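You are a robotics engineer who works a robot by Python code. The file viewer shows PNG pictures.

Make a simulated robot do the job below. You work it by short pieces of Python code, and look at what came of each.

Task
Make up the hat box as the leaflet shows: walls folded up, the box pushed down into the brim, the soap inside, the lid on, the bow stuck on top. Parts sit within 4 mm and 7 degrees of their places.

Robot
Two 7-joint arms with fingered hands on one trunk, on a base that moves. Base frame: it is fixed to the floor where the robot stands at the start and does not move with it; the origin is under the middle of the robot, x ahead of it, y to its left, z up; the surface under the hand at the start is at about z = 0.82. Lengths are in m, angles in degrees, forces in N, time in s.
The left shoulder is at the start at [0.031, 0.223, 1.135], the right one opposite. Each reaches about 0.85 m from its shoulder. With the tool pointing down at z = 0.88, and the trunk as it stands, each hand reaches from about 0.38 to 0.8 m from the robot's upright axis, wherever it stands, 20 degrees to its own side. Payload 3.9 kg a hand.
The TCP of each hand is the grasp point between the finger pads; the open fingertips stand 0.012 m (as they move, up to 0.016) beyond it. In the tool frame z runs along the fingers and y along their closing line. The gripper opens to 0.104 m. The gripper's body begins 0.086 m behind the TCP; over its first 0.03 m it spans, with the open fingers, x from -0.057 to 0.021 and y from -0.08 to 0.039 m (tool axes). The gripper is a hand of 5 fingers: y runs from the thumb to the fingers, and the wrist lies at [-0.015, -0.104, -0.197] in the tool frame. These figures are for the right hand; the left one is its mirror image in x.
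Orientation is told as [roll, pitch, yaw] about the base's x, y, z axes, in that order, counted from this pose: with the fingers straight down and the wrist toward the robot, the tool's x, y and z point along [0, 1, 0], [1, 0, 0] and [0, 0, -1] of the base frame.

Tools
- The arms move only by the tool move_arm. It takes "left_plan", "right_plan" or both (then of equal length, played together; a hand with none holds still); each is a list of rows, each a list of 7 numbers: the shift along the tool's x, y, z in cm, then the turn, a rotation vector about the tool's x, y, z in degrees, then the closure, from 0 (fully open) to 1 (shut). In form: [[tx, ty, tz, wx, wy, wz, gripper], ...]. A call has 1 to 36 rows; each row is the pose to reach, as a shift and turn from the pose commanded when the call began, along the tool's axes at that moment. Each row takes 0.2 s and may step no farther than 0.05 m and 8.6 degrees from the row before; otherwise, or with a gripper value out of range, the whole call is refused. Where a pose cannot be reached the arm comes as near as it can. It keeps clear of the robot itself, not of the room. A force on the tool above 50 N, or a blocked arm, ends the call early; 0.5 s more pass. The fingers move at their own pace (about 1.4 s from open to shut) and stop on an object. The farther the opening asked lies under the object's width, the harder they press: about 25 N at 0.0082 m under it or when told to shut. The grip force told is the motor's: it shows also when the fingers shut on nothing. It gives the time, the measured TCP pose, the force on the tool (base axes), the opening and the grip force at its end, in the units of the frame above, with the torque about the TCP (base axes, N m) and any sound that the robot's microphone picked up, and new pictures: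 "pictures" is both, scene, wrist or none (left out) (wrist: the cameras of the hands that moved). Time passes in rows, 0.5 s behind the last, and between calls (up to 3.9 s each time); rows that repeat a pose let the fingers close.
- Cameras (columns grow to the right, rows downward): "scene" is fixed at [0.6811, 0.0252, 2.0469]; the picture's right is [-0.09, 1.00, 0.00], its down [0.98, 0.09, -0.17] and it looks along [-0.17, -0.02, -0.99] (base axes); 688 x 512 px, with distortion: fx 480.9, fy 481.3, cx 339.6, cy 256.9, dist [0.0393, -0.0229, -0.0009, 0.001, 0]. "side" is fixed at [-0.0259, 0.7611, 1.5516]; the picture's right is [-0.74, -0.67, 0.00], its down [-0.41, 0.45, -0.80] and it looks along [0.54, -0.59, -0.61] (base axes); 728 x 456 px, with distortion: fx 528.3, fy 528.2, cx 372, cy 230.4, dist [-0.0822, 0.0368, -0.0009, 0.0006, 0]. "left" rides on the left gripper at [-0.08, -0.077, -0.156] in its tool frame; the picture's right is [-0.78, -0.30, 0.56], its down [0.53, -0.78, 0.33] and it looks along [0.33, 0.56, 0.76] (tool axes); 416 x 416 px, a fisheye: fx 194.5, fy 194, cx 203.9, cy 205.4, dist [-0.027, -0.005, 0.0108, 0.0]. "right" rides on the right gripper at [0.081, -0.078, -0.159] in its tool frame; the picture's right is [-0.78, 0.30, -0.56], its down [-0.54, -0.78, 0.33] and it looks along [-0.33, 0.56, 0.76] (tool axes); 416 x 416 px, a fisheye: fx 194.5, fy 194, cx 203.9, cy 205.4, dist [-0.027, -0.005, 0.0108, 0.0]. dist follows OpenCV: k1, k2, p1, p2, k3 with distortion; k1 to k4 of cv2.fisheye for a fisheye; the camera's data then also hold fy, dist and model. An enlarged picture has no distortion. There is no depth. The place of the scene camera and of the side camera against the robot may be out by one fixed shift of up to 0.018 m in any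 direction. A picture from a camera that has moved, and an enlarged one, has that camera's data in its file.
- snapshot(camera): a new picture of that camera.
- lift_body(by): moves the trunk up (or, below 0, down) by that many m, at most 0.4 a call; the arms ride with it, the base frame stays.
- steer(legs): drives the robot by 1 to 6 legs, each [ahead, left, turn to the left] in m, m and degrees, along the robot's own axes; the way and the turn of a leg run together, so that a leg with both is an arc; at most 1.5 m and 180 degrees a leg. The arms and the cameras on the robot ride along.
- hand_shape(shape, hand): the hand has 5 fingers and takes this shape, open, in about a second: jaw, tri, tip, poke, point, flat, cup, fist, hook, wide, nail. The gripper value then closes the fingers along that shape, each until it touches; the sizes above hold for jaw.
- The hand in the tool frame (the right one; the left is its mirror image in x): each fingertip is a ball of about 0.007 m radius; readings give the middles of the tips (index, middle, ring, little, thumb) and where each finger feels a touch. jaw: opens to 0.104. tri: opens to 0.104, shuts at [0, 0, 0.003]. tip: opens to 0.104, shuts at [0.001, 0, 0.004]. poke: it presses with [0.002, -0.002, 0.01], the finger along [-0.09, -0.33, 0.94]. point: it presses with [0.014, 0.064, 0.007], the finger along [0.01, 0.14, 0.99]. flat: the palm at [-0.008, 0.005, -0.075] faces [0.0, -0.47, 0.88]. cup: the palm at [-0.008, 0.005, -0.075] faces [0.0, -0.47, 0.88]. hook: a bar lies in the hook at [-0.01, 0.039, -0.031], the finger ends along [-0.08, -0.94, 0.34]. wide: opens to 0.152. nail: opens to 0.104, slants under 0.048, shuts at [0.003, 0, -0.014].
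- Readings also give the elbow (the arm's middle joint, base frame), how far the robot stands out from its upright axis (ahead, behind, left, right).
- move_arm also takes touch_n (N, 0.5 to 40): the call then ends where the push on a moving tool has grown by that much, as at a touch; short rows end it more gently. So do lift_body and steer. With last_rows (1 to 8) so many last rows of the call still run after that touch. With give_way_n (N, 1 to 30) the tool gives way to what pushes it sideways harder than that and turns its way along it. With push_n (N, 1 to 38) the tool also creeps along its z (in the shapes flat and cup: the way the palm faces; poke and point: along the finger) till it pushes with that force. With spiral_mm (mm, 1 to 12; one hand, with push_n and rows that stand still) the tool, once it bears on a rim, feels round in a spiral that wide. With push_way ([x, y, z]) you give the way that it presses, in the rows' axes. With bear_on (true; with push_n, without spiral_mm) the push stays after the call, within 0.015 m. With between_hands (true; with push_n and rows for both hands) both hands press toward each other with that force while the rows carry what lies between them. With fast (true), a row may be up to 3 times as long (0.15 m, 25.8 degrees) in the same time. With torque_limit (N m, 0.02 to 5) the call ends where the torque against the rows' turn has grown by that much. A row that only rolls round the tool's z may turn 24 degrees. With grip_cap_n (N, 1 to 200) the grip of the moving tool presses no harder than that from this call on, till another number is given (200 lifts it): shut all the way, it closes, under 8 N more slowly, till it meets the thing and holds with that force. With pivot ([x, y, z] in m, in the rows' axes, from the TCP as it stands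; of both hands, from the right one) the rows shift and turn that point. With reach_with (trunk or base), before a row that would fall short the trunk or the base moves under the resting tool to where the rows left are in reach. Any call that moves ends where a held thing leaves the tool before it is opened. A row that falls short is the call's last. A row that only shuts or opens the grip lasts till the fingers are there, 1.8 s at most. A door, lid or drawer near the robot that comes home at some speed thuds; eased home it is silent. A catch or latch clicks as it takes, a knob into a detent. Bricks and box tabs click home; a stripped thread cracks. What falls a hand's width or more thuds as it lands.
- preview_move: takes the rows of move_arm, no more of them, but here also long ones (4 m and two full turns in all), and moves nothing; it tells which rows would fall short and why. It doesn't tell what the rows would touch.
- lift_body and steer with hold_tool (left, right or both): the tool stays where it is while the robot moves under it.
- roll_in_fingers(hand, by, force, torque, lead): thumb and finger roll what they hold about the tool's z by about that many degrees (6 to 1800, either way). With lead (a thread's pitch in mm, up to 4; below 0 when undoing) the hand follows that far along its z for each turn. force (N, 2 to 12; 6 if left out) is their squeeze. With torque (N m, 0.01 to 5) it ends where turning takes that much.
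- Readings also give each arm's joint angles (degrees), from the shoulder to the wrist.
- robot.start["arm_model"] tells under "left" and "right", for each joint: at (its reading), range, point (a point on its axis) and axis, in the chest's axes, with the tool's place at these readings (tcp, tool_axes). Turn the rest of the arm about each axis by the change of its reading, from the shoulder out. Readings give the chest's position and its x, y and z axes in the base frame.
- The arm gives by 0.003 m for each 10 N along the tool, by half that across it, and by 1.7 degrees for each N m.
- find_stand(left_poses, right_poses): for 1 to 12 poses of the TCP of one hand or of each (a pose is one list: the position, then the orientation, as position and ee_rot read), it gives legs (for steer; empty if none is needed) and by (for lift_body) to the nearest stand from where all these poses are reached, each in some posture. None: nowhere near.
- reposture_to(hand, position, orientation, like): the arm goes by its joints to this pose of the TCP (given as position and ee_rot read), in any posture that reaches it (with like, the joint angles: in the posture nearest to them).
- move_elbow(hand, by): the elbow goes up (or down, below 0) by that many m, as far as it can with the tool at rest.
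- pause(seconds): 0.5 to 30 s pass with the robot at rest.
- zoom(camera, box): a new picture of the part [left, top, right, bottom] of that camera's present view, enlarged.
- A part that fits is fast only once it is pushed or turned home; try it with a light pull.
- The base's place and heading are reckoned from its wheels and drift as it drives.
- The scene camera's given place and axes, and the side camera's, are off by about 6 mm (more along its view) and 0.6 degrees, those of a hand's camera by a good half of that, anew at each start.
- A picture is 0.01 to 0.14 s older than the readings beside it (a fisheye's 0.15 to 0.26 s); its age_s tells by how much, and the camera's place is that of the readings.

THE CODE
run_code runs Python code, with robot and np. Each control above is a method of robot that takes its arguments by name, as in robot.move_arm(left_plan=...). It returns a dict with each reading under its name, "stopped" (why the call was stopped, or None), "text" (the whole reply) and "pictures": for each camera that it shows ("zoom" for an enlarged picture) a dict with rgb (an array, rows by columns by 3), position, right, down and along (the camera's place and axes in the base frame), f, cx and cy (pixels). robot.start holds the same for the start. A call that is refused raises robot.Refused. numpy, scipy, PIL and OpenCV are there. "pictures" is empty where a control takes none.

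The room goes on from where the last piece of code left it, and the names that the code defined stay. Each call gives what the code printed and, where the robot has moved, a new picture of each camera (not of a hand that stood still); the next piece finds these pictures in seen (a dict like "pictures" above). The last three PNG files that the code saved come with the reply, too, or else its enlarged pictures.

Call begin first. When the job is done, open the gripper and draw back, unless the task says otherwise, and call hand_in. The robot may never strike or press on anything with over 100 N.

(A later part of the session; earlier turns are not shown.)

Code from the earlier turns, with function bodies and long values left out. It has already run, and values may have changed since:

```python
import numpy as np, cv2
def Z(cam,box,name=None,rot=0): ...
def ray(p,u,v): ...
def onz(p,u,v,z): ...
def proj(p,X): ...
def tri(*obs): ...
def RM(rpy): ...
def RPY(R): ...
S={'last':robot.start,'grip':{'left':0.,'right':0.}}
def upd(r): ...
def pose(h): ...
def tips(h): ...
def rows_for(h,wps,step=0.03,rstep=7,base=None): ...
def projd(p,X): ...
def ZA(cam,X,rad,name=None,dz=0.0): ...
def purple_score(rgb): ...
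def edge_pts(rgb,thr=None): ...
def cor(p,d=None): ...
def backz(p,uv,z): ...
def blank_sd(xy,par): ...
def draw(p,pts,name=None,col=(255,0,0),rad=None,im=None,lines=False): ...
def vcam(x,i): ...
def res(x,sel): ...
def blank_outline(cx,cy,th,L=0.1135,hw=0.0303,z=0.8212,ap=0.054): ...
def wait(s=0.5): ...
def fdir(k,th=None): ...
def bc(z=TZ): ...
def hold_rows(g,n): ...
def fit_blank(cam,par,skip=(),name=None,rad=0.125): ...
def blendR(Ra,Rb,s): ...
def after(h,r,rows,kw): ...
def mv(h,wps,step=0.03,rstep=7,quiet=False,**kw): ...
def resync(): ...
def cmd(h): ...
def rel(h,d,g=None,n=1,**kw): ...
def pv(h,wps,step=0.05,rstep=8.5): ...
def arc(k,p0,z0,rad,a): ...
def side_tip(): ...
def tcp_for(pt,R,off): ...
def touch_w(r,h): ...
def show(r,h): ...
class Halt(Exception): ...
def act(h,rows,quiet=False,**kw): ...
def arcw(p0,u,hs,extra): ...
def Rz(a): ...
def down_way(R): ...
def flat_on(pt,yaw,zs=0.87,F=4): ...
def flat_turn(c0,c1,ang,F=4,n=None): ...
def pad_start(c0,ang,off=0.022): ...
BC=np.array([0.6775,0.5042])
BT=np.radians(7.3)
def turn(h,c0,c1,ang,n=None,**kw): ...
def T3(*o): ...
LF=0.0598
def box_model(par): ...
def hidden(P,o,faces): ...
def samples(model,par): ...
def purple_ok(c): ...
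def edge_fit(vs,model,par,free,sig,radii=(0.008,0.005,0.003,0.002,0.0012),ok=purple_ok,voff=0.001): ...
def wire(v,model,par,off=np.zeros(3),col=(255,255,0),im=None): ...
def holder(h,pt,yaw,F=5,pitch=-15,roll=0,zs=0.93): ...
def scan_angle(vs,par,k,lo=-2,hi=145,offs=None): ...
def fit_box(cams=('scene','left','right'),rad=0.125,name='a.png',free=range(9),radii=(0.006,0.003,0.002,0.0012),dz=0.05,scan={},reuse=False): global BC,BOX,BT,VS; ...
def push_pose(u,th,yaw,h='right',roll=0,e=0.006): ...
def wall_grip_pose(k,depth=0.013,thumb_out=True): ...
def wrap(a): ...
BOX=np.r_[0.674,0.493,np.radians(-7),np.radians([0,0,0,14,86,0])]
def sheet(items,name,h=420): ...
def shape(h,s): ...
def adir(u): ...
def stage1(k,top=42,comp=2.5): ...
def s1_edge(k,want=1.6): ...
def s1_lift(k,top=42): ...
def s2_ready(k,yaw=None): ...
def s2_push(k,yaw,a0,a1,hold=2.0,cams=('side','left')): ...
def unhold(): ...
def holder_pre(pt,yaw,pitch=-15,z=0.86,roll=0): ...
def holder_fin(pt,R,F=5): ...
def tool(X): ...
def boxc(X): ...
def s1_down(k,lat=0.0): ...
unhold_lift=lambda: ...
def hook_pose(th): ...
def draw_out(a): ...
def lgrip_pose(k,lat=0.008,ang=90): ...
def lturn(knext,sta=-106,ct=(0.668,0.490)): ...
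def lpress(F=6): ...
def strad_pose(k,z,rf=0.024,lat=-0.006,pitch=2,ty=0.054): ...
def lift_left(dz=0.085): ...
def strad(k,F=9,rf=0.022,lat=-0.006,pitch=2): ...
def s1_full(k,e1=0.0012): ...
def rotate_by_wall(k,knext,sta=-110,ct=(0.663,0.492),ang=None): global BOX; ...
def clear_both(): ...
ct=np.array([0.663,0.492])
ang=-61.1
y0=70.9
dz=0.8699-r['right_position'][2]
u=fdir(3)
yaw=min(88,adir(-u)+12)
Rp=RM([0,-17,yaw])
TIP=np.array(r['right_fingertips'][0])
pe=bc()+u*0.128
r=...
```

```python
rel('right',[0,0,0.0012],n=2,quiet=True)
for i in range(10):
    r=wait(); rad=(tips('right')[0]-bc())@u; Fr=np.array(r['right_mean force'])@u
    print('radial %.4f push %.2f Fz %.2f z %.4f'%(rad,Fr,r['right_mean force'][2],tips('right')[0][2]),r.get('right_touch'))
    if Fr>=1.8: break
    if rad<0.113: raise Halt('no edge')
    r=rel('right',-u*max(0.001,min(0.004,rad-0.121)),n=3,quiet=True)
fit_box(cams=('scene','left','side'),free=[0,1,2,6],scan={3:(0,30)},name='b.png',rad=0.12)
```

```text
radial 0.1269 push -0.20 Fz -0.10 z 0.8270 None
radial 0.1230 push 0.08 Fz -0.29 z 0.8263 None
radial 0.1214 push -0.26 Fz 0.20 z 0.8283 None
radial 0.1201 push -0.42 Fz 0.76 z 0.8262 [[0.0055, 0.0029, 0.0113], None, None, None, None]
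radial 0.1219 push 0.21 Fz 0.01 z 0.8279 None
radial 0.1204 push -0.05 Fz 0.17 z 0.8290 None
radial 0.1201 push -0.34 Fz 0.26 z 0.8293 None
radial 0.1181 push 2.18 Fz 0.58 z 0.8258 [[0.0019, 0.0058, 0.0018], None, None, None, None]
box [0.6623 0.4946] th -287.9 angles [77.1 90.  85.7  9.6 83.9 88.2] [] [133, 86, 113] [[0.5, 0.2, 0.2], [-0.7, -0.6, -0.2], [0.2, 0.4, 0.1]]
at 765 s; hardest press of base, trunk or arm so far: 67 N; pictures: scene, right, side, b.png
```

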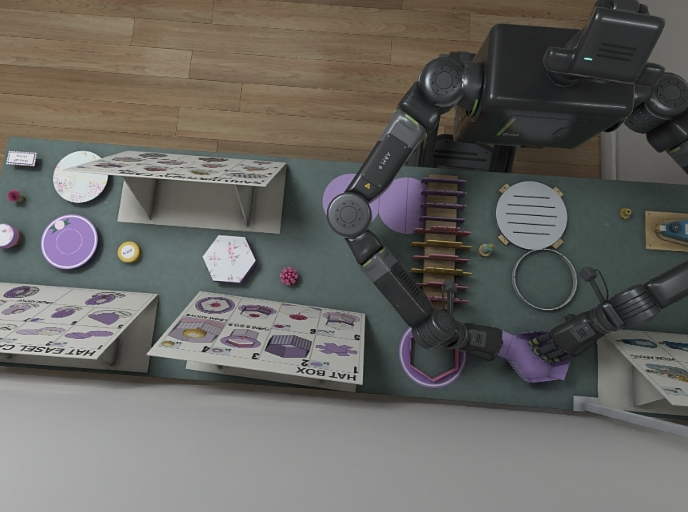

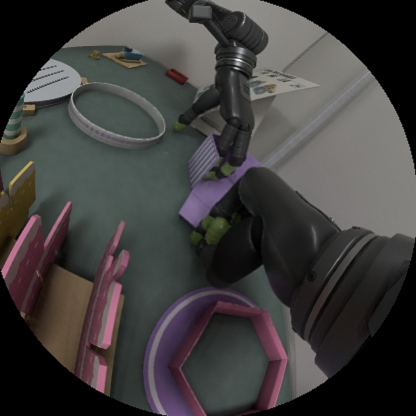

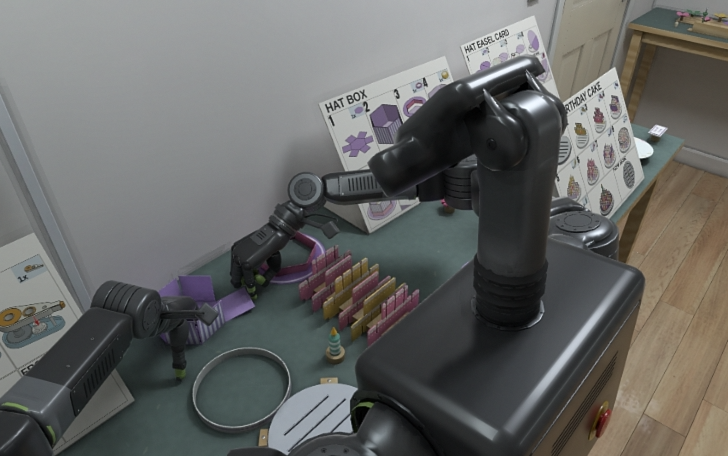

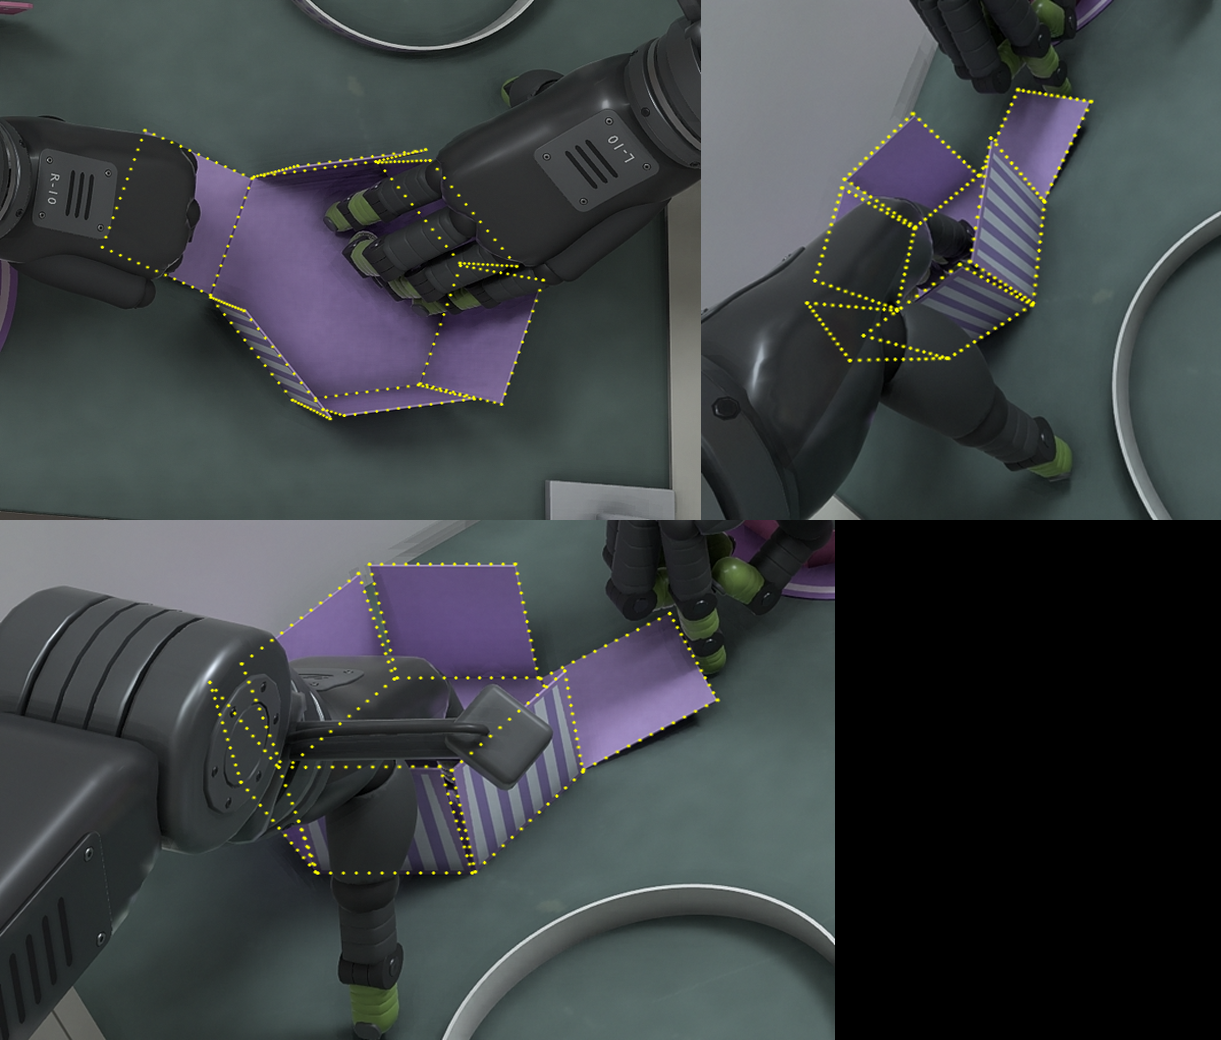

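```python
P0=cmd('right'); t0=np.radians(9.6)
W=[(P0+[0,0,0.9*LF*(np.sin(t)-np.sin(t0))]-u*(LF*(np.cos(t0)-np.cos(t))+e),None,None) for t,e in zip(np.radians(np.r_[np.arange(10.5,20,1.0),np.arange(21,42.1,2)]),np.r_[np.linspace(0.0003,0.0012,10),np.linspace(0.0012,0.0005,11)])]
r=mv('right',W); r=wait(); show(r,'right')
BOX[6]=np.radians(42)
fit_box(cams=('scene','left','side'),free=[0,1,2,6],scan={3:(0,60)},name='b.png',rad=0.11)
if BOX[6]>np.radians(30):
    r=mv('right',[(*push_pose(u,th,yaw),None) for th in np.arange(52,88.1,3)]); r=wait(); show(r,'right')
    r=mv('right',[(*push_pose(u,th,yaw),None) for th in np.arange(89,101.1,1.5)],touch_n=3); r=wait(); show(r,'right')
    BOX[6]=np.radians(98)
    fit_box(cams=('scene','left','side'),free=[0,1,2,5,6,7],scan={3:(85,115)},name='c.png',rad=0.08)
```

```text
right t 769.3 p [0.6335, 0.3956, 0.8569] rot [0.0, -17.1, 84.1] F [0.0, -0.8, 0.6] w 0.0003 gf 0.0 el [0.41 0.03 1.03] 
right t 769.8 p [0.6336, 0.3955, 0.8569] rot [0.0, -17.1, 84.1] F [-0.31, -0.43, 0.06] w 0.0003 gf 0.0 el [0.41 0.03 1.03] 
box [0.6632 0.4954] th -286.3 angles [77.1 90.  85.7 41.4 83.9 88.2] [] [127, 86, 119] [[0.5, 0.1, 0.2], [-0.6, -0.5, -0.8], [0.1, 0.3, 0.0]]
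right t 773.0 p [0.6453, 0.4316, 0.8671] rot [0.0, -28.3, 84.2] F [-0.4, -0.4, -0.1] w 0.0003 gf 0.1 el [0.41 0.05 1.  ] 
right t 773.5 p [0.6454, 0.4315, 0.8669] rot [0.0, -28.3, 84.2] F [-0.25, -0.76, 0.05] w 0.0003 gf 0.0 el [0.41 0.05 1.  ] 
right t 775.8 p [0.6478, 0.4406, 0.8658] rot [-0.1, -29.7, 84.2] F [1.0, -0.4, -1.0] w 0.0003 gf 0.2 el [0.41 0.06 0.99] 
right t 776.3 p [0.6475, 0.4409, 0.8658] rot [-0.1, -29.7, 84.2] F [0.33, -0.19, 0.09] w 0.0003 gf 0.0 el [0.41 0.06 0.99] 
box [0.662  0.4958] th -286.0 angles [77.1 90.  85.9 97.5 85.  88.2] [] [121, 84, 100] [[0.6, 0.3, 0.3], [-0.5, -0.7, -0.8], [-0.0, 0.4, -0.2]]
at 776 s; hardest press of base, trunk or arm so far: 67 N; pictures: scene, right, side, b.png, c.png
```

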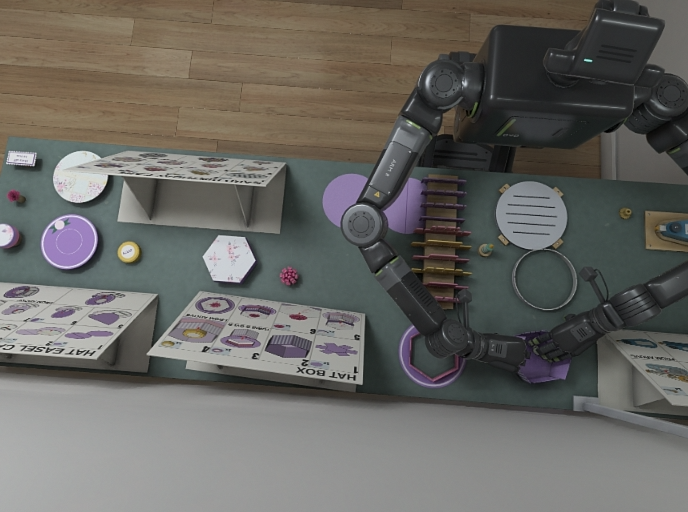

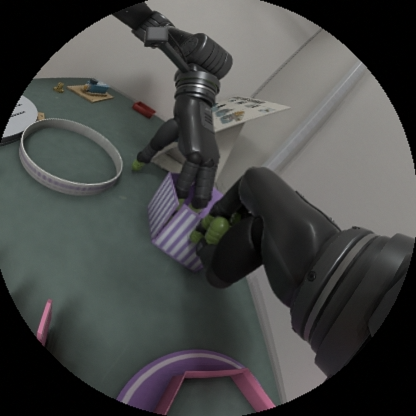

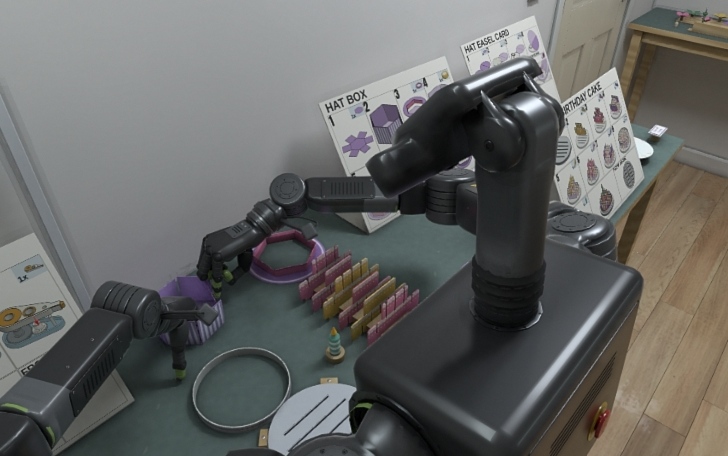

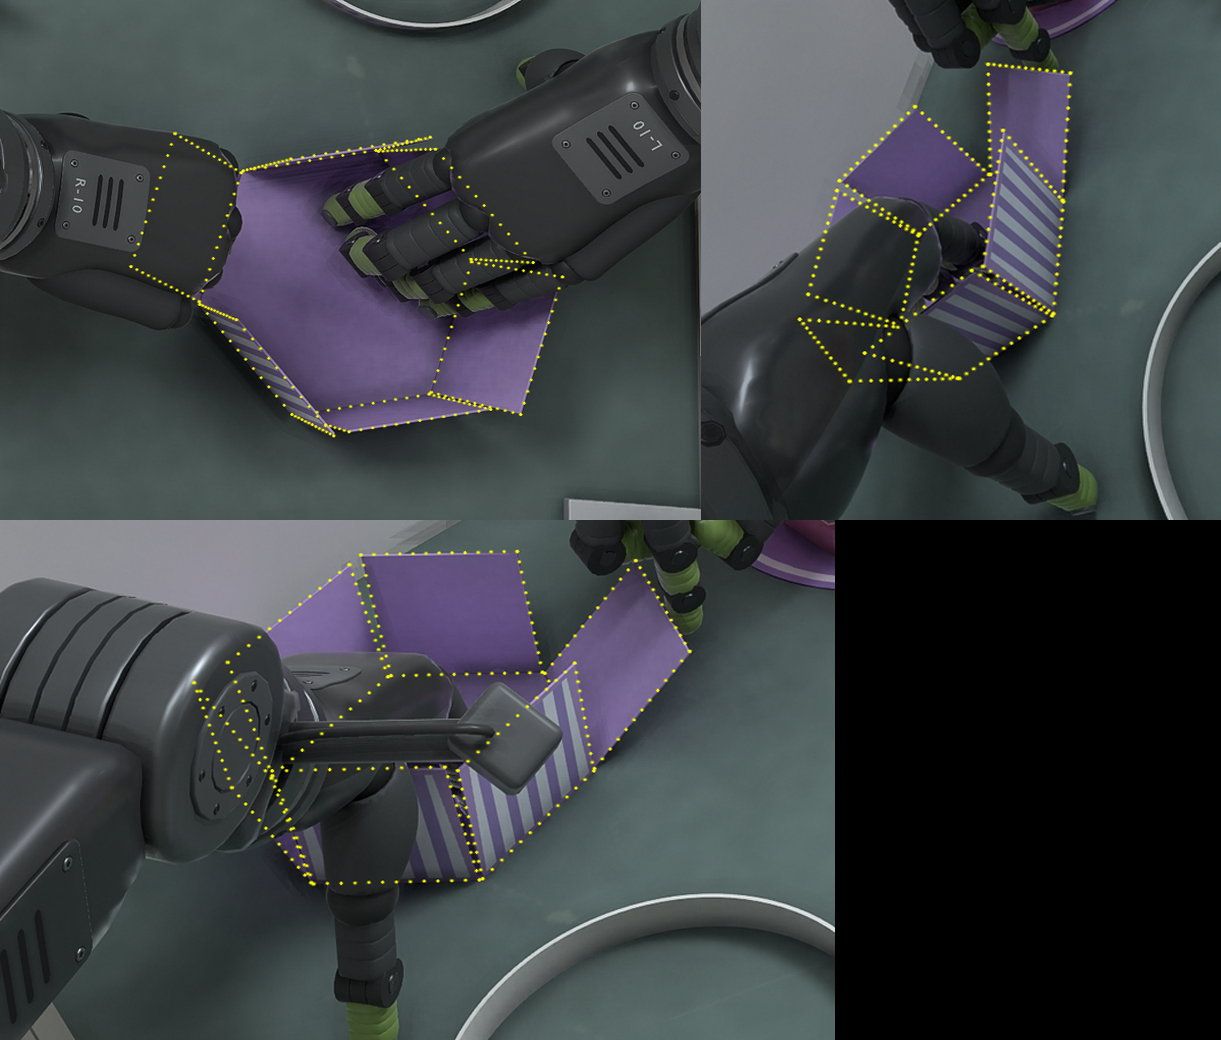

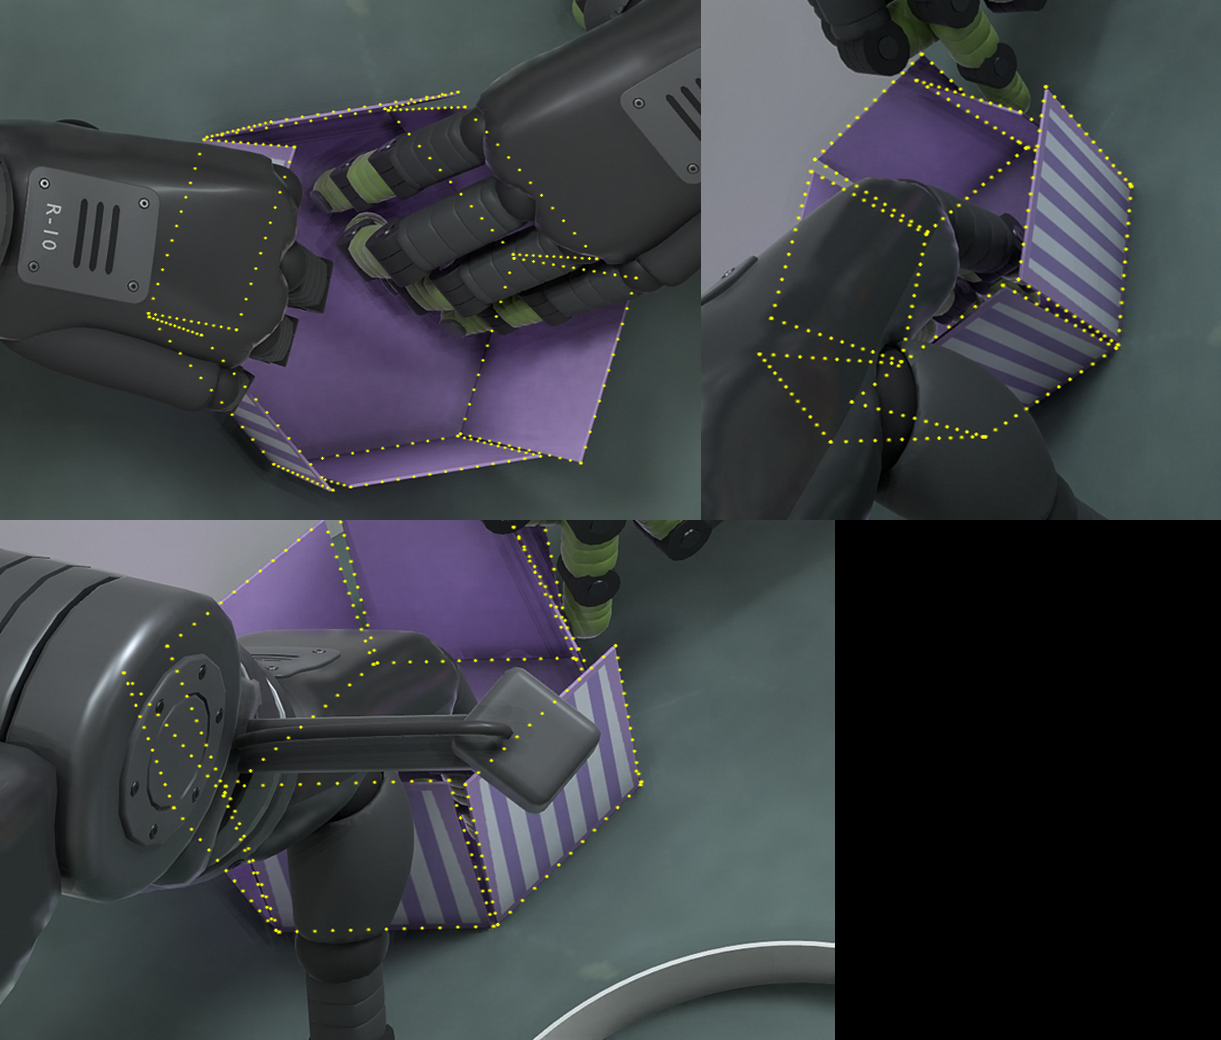

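```python
r=upd(robot.move_elbow(hand='right',by=0.03)); print(r['right_elbow'],r['right_position'],r['stopped'])
s2_push(3,yaw,102,121,cams=('side','left','scene'))
```

```text
[0.4136, 0.0553, 1.0297] [0.6479, 0.4405, 0.8662] None
right t 779.0 p [0.651, 0.4547, 0.8652] rot [-0.1, -29.7, 84.3] F [0.2, 0.3, -0.7] w 0.0003 gf 0.1 el [0.42 0.07 1.02] 
box [0.662  0.4966] th -286.1 angles [ 77.1  90.   85.9 115.9  85.   88.2] [] [93, 74, 121] [[-0.3, 0.4, -0.4], [-0.2, -0.6, 0.1], [0.5, 0.2, 0.3]]
box [0.6617 0.4964] th -286.0 angles [77.1 90.  85.9 83.4 85.  88.2] [] [113, 85, 142] [[0.3, 0.2, 0.2], [-1.1, -0.3, -1.3], [0.8, 0.1, 0.3]]
at 784 s; hardest press of base, trunk or arm so far: 67 N; pictures: scene, right, side, a.png, b.png
```

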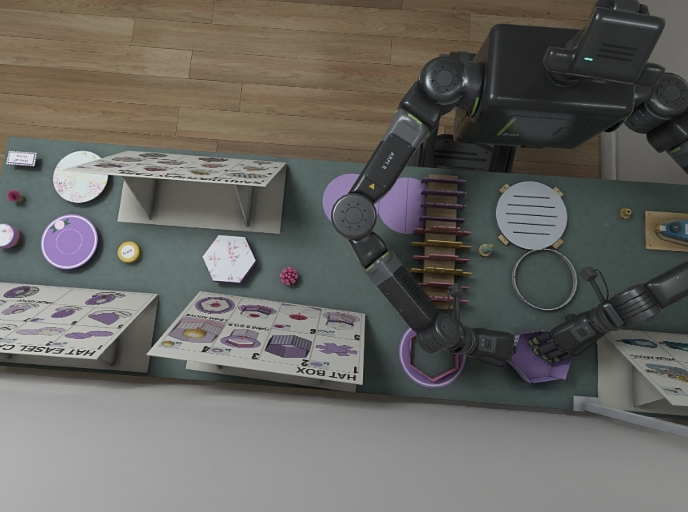

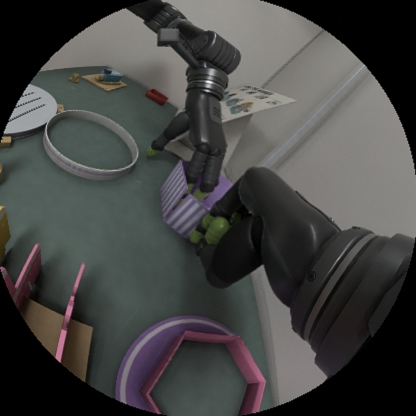

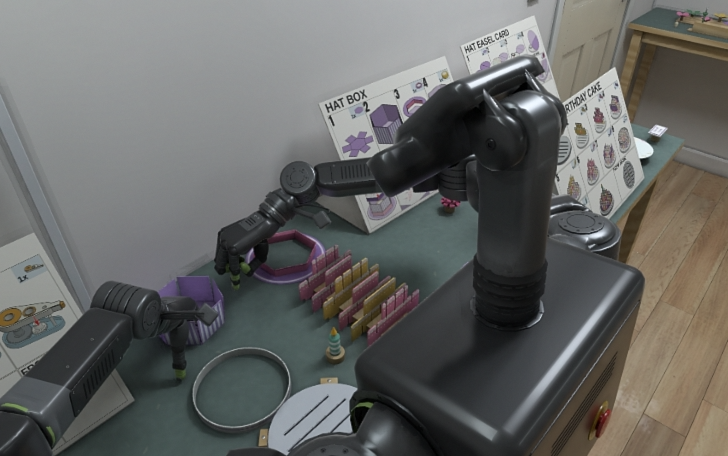

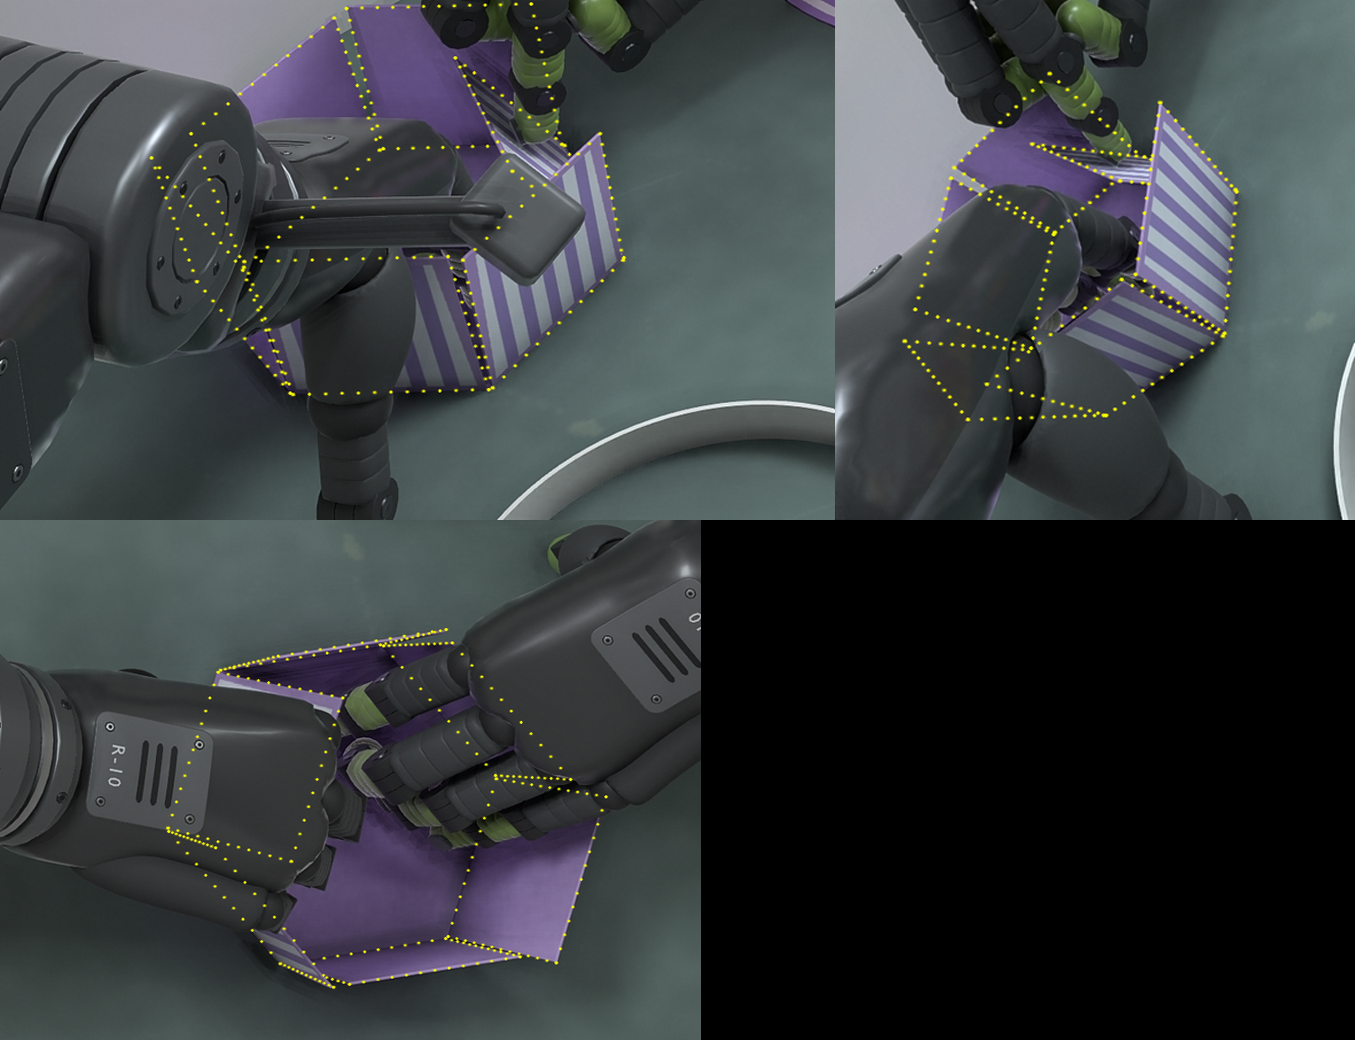

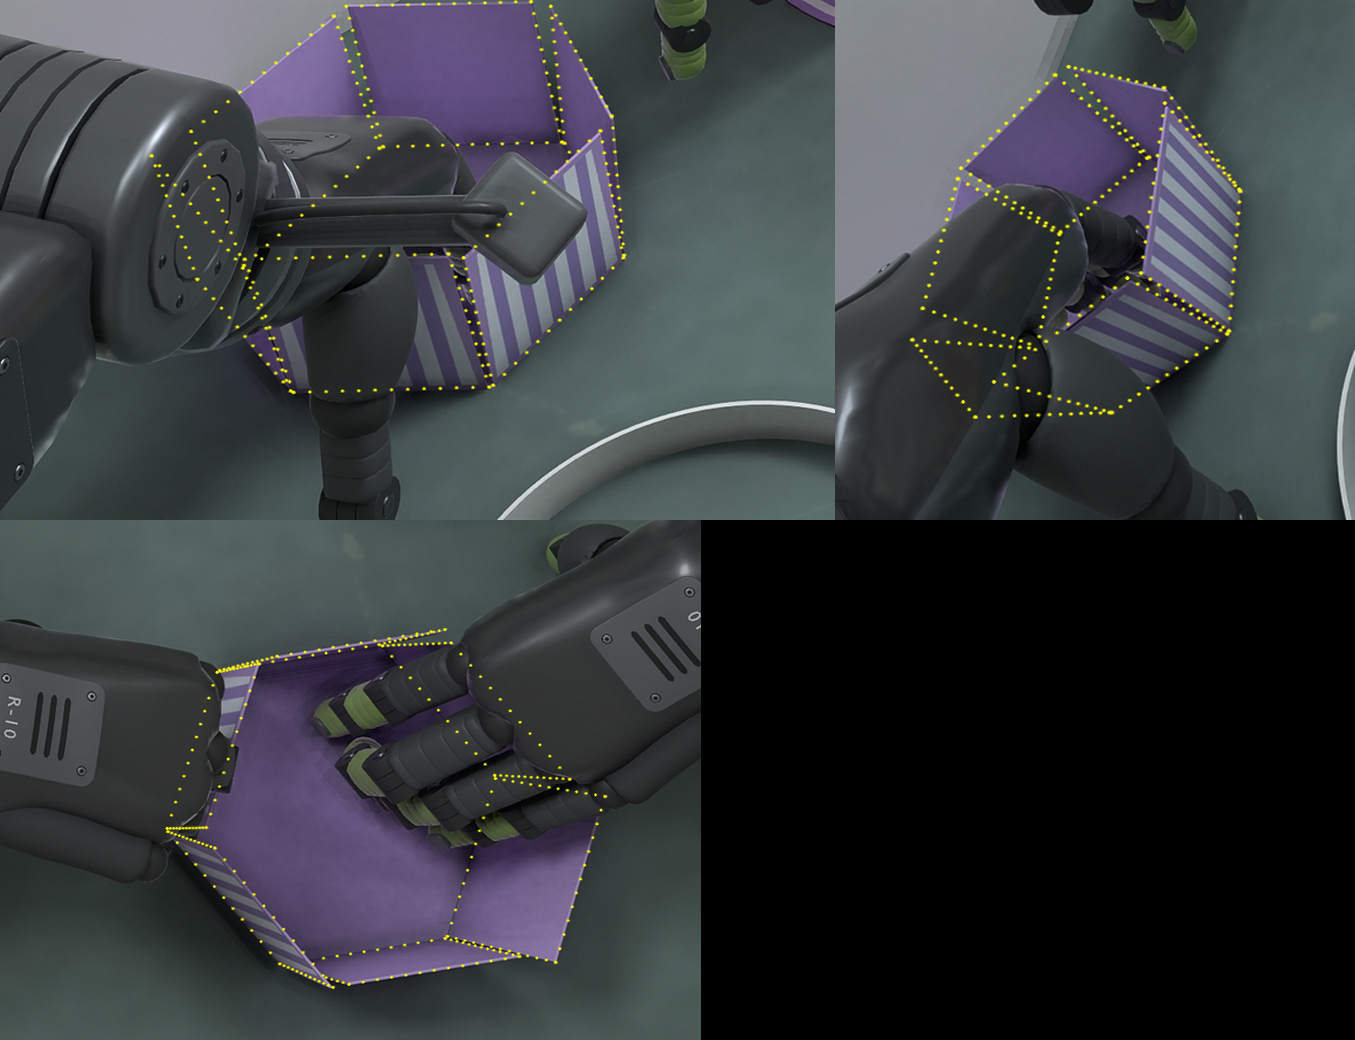

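```python
u=fdir(3)
mv('right',[(*push_pose(u,th,yaw),None) for th in np.arange(66,90.1,3)],quiet=True)
r=mv('right',[(*push_pose(u,th,yaw),None) for th in np.linspace(90,121,13)],touch_n=3.5); wait(2)
mv('right',[(*push_pose(u,th,yaw),None) for th in np.linspace(117,62,9)],quiet=True); wait(1)
clear_both()
fit_box(cams=('scene','side','left','right'),name='b.png',rad=0.085,scan={3:(70,100)})
```

```text
right t 789.6 p [0.6527, 0.4557, 0.8644] rot [0.0, -30.0, 84.1] F [0.3, -0.7, 0.0] w 0.0003 gf 0.0 el [0.42 0.07 1.02] 
  !! SHORT left [ 0.004  -0.0007 -0.0052]

box [0.661 0.498] th -286.6 angles [77.1 88.9 86.  88.9 84.7 88.1] [] [189, 173, 178, 160] [[0.1, 0.0, -0.1], [-0.3, -0.2, 0.3], [0.4, -0.5, 0.2], [-0.2, 0.7, 0.5]]
box [0.661  0.4979] th -286.6 angles [77.1 89.1 85.8 89.7 84.8 88.2] [] [191, 179, 186, 173] [[0.0, -0.1, 0.1], [-0.1, -0.1, 0.0], [0.3, -0.4, -0.1], [-0.2, 0.6, 0.6]]
at 804 s; hardest press of base, trunk or arm so far: 67 N; pictures: scene, right, left, side, b.png
```

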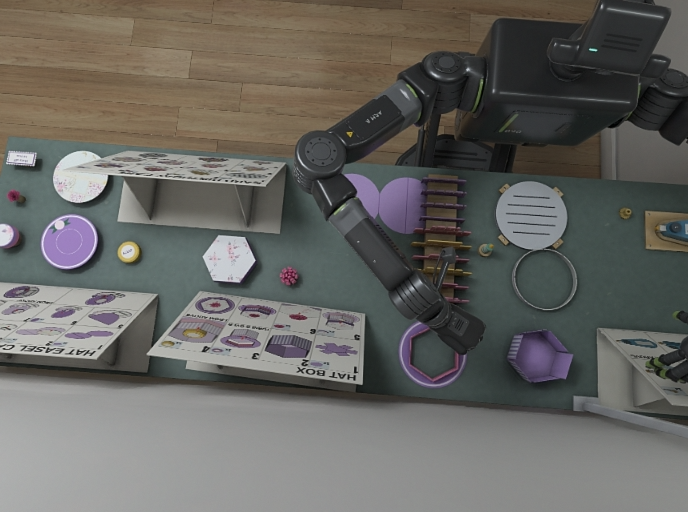

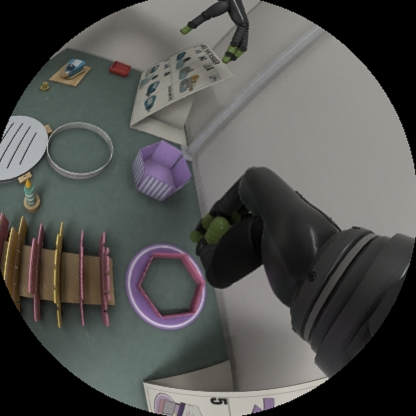

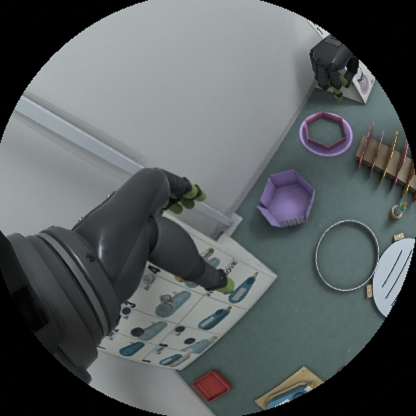

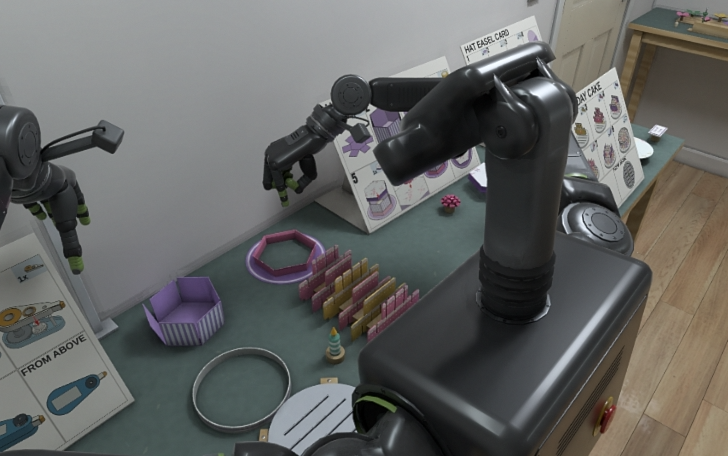

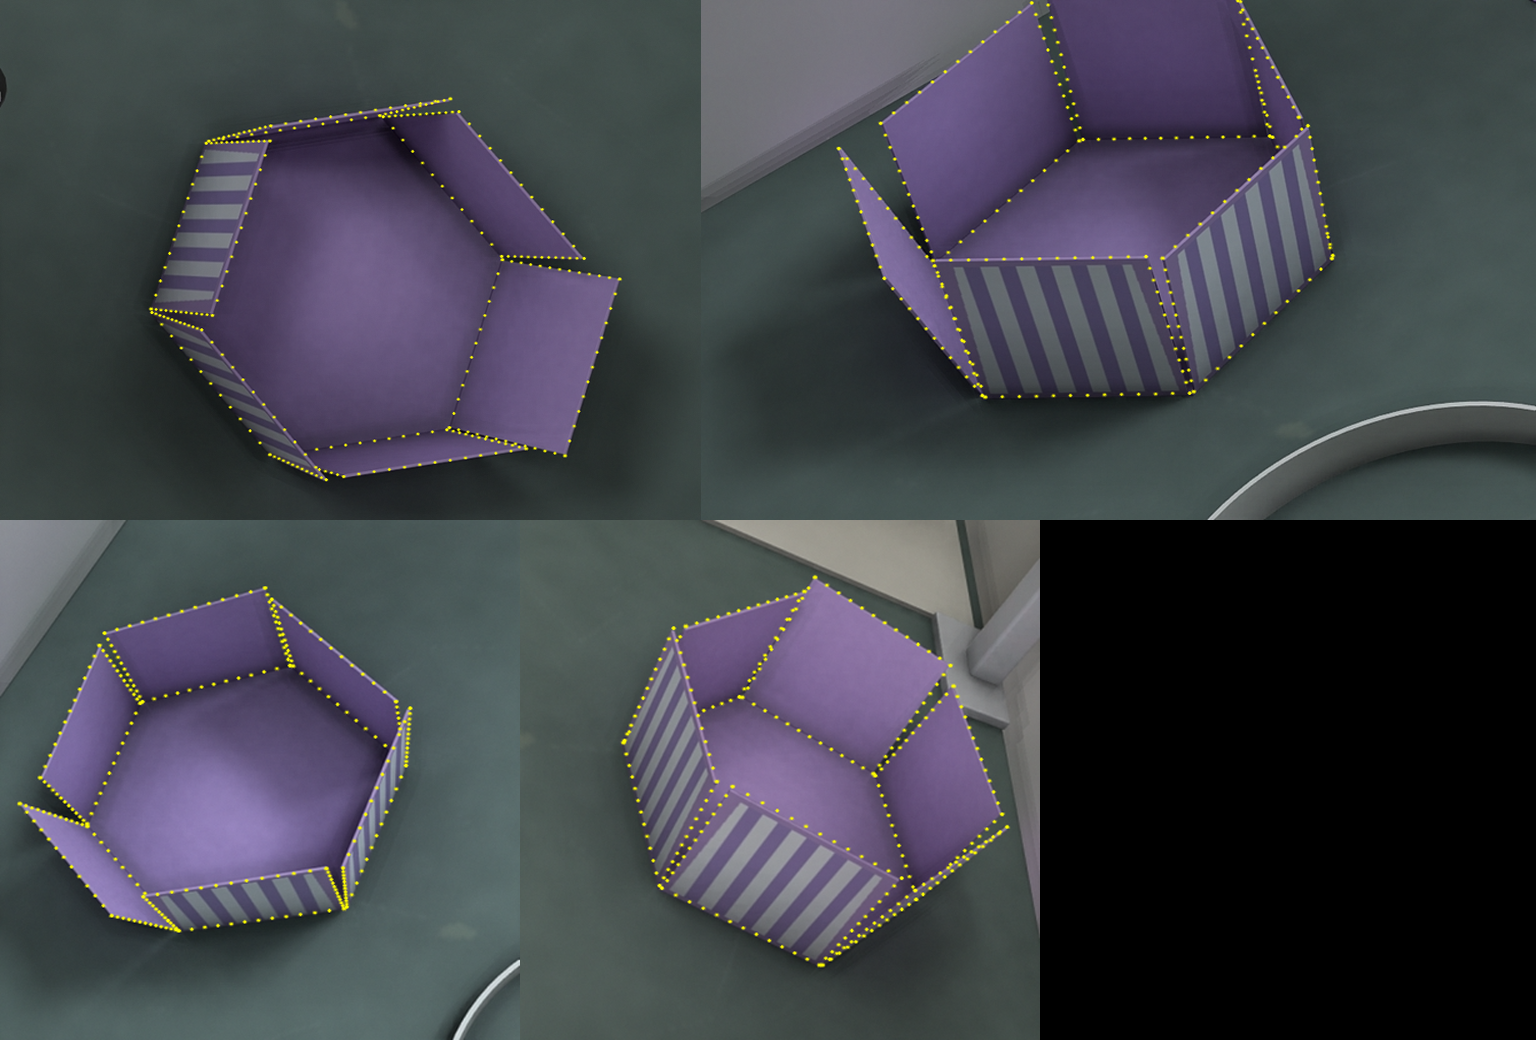

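```python
def rotate_by_wall(k,knext,sta=-108,ct=(0.663,0.492),ang=None,name='c.png'):
    global BOX
    ct=np.array(ct); p,R=wall_grip_pose(k,depth=0.014)
    mv('right',[(cmd('right')*[1,1,0]+[0,0,max(0.94,cmd('right')[2])],None,None,3)],quiet=True)
    if S['last']['right_shape']!='tri': shape('right','tri')
    mv('right',[(p+[0,0,0.07],R,0.68),(p+[0,0,0.03],R,None,3)],quiet=True)
    r=mv('right',[(p,R,None,5)],touch_n=3,quiet=True)
    if r['stopped']:
        r=wait()
        if np.linalg.norm(r['right_mean force'])>1.0: raise Halt('touched on the way down')
        mv('right',[(p,R,None,3)],touch_n=3)
    mv('right',[(None,None,0.9,1)],grip_cap_n=10,quiet=True); mv('right',[(None,None,1.0,1)],quiet=True); r=wait(); zg=r['right_position'][2]
    if r['right_finger_force']<3 or not r.get('right_touch'): raise Halt('no grip')
    ang=wrap(sta-np.degrees(BT+knext*np.pi/3)) if ang is None else ang; print('turn',ang)
    rel('right',np.r_[ct-BC,0.003],n=3,quiet=True); y0=RPY(S['cmd']['right'][1])[2]; rest=ang
    for i in range(4):
        r=turn('right',ct,ct,rest,n=min(36,int(abs(rest)/1.7)+1),touch_n=6,quiet=True); st=r['stopped']; r=wait()
        if not st: break
        if np.linalg.norm(r['right_mean force'])>1.5: raise Halt('turn stopped')
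        S['cmd']['right']=pose('right'); rel('right',[0,0,zg+0.003-cmd('right')[2]],n=2,quiet=True)
        rest=ang-(RPY(S['cmd']['right'][1])[2]-y0)
    rel('right',[0,0,min(0,zg-r['right_position'][2])],n=2,quiet=True)
    mv('right',[(None,None,0.9,1)],quiet=True); mv('right',[(None,None,0.7,1)],quiet=True); rel('right',[0,0,0.05],n=5,quiet=True)
    mv('right',[(cmd('right')+[0,0,0.04],None,None),([0.63,0.33,0.99],[0,-5,65],None)],quiet=True); wait()
    BOX[:2]=ct; BOX[2]+=np.radians(ang)
    fit_box(cams=('scene','side','right','left'),radii=(0.012,0.006,0.003,0.0015),name=name,rad=0.09)
rotate_by_wall(3,4,name='a.png')
rotate_by_wall(4,5,name='b.png')
```

```text
turn -61.38073699116859
box [0.6611 0.4925] th -346.6 angles [77.2 89.4 85.8 88.9 84.  88. ] [] [189, 185, 182, 182] [[0.2, 0.2, 0.1], [-0.1, 0.2, 0.0], [-0.5, 0.6, 0.0], [0.3, -1.0, 1.0]]
turn -61.430118191883125
box [0.663  0.4882] th -412.1 angles [76.7 89.7 86.  88.8 85.6 87.7] [] [198, 174, 186, 183] [[-0.1, 0.2, 0.2], [0.0, -0.0, -0.2], [-0.1, 0.8, -0.1], [0.2, -1.0, 0.6]]
at 854 s; hardest press of base, trunk or arm so far: 67 N; pictures: scene, right, side, a.png, b.png
```

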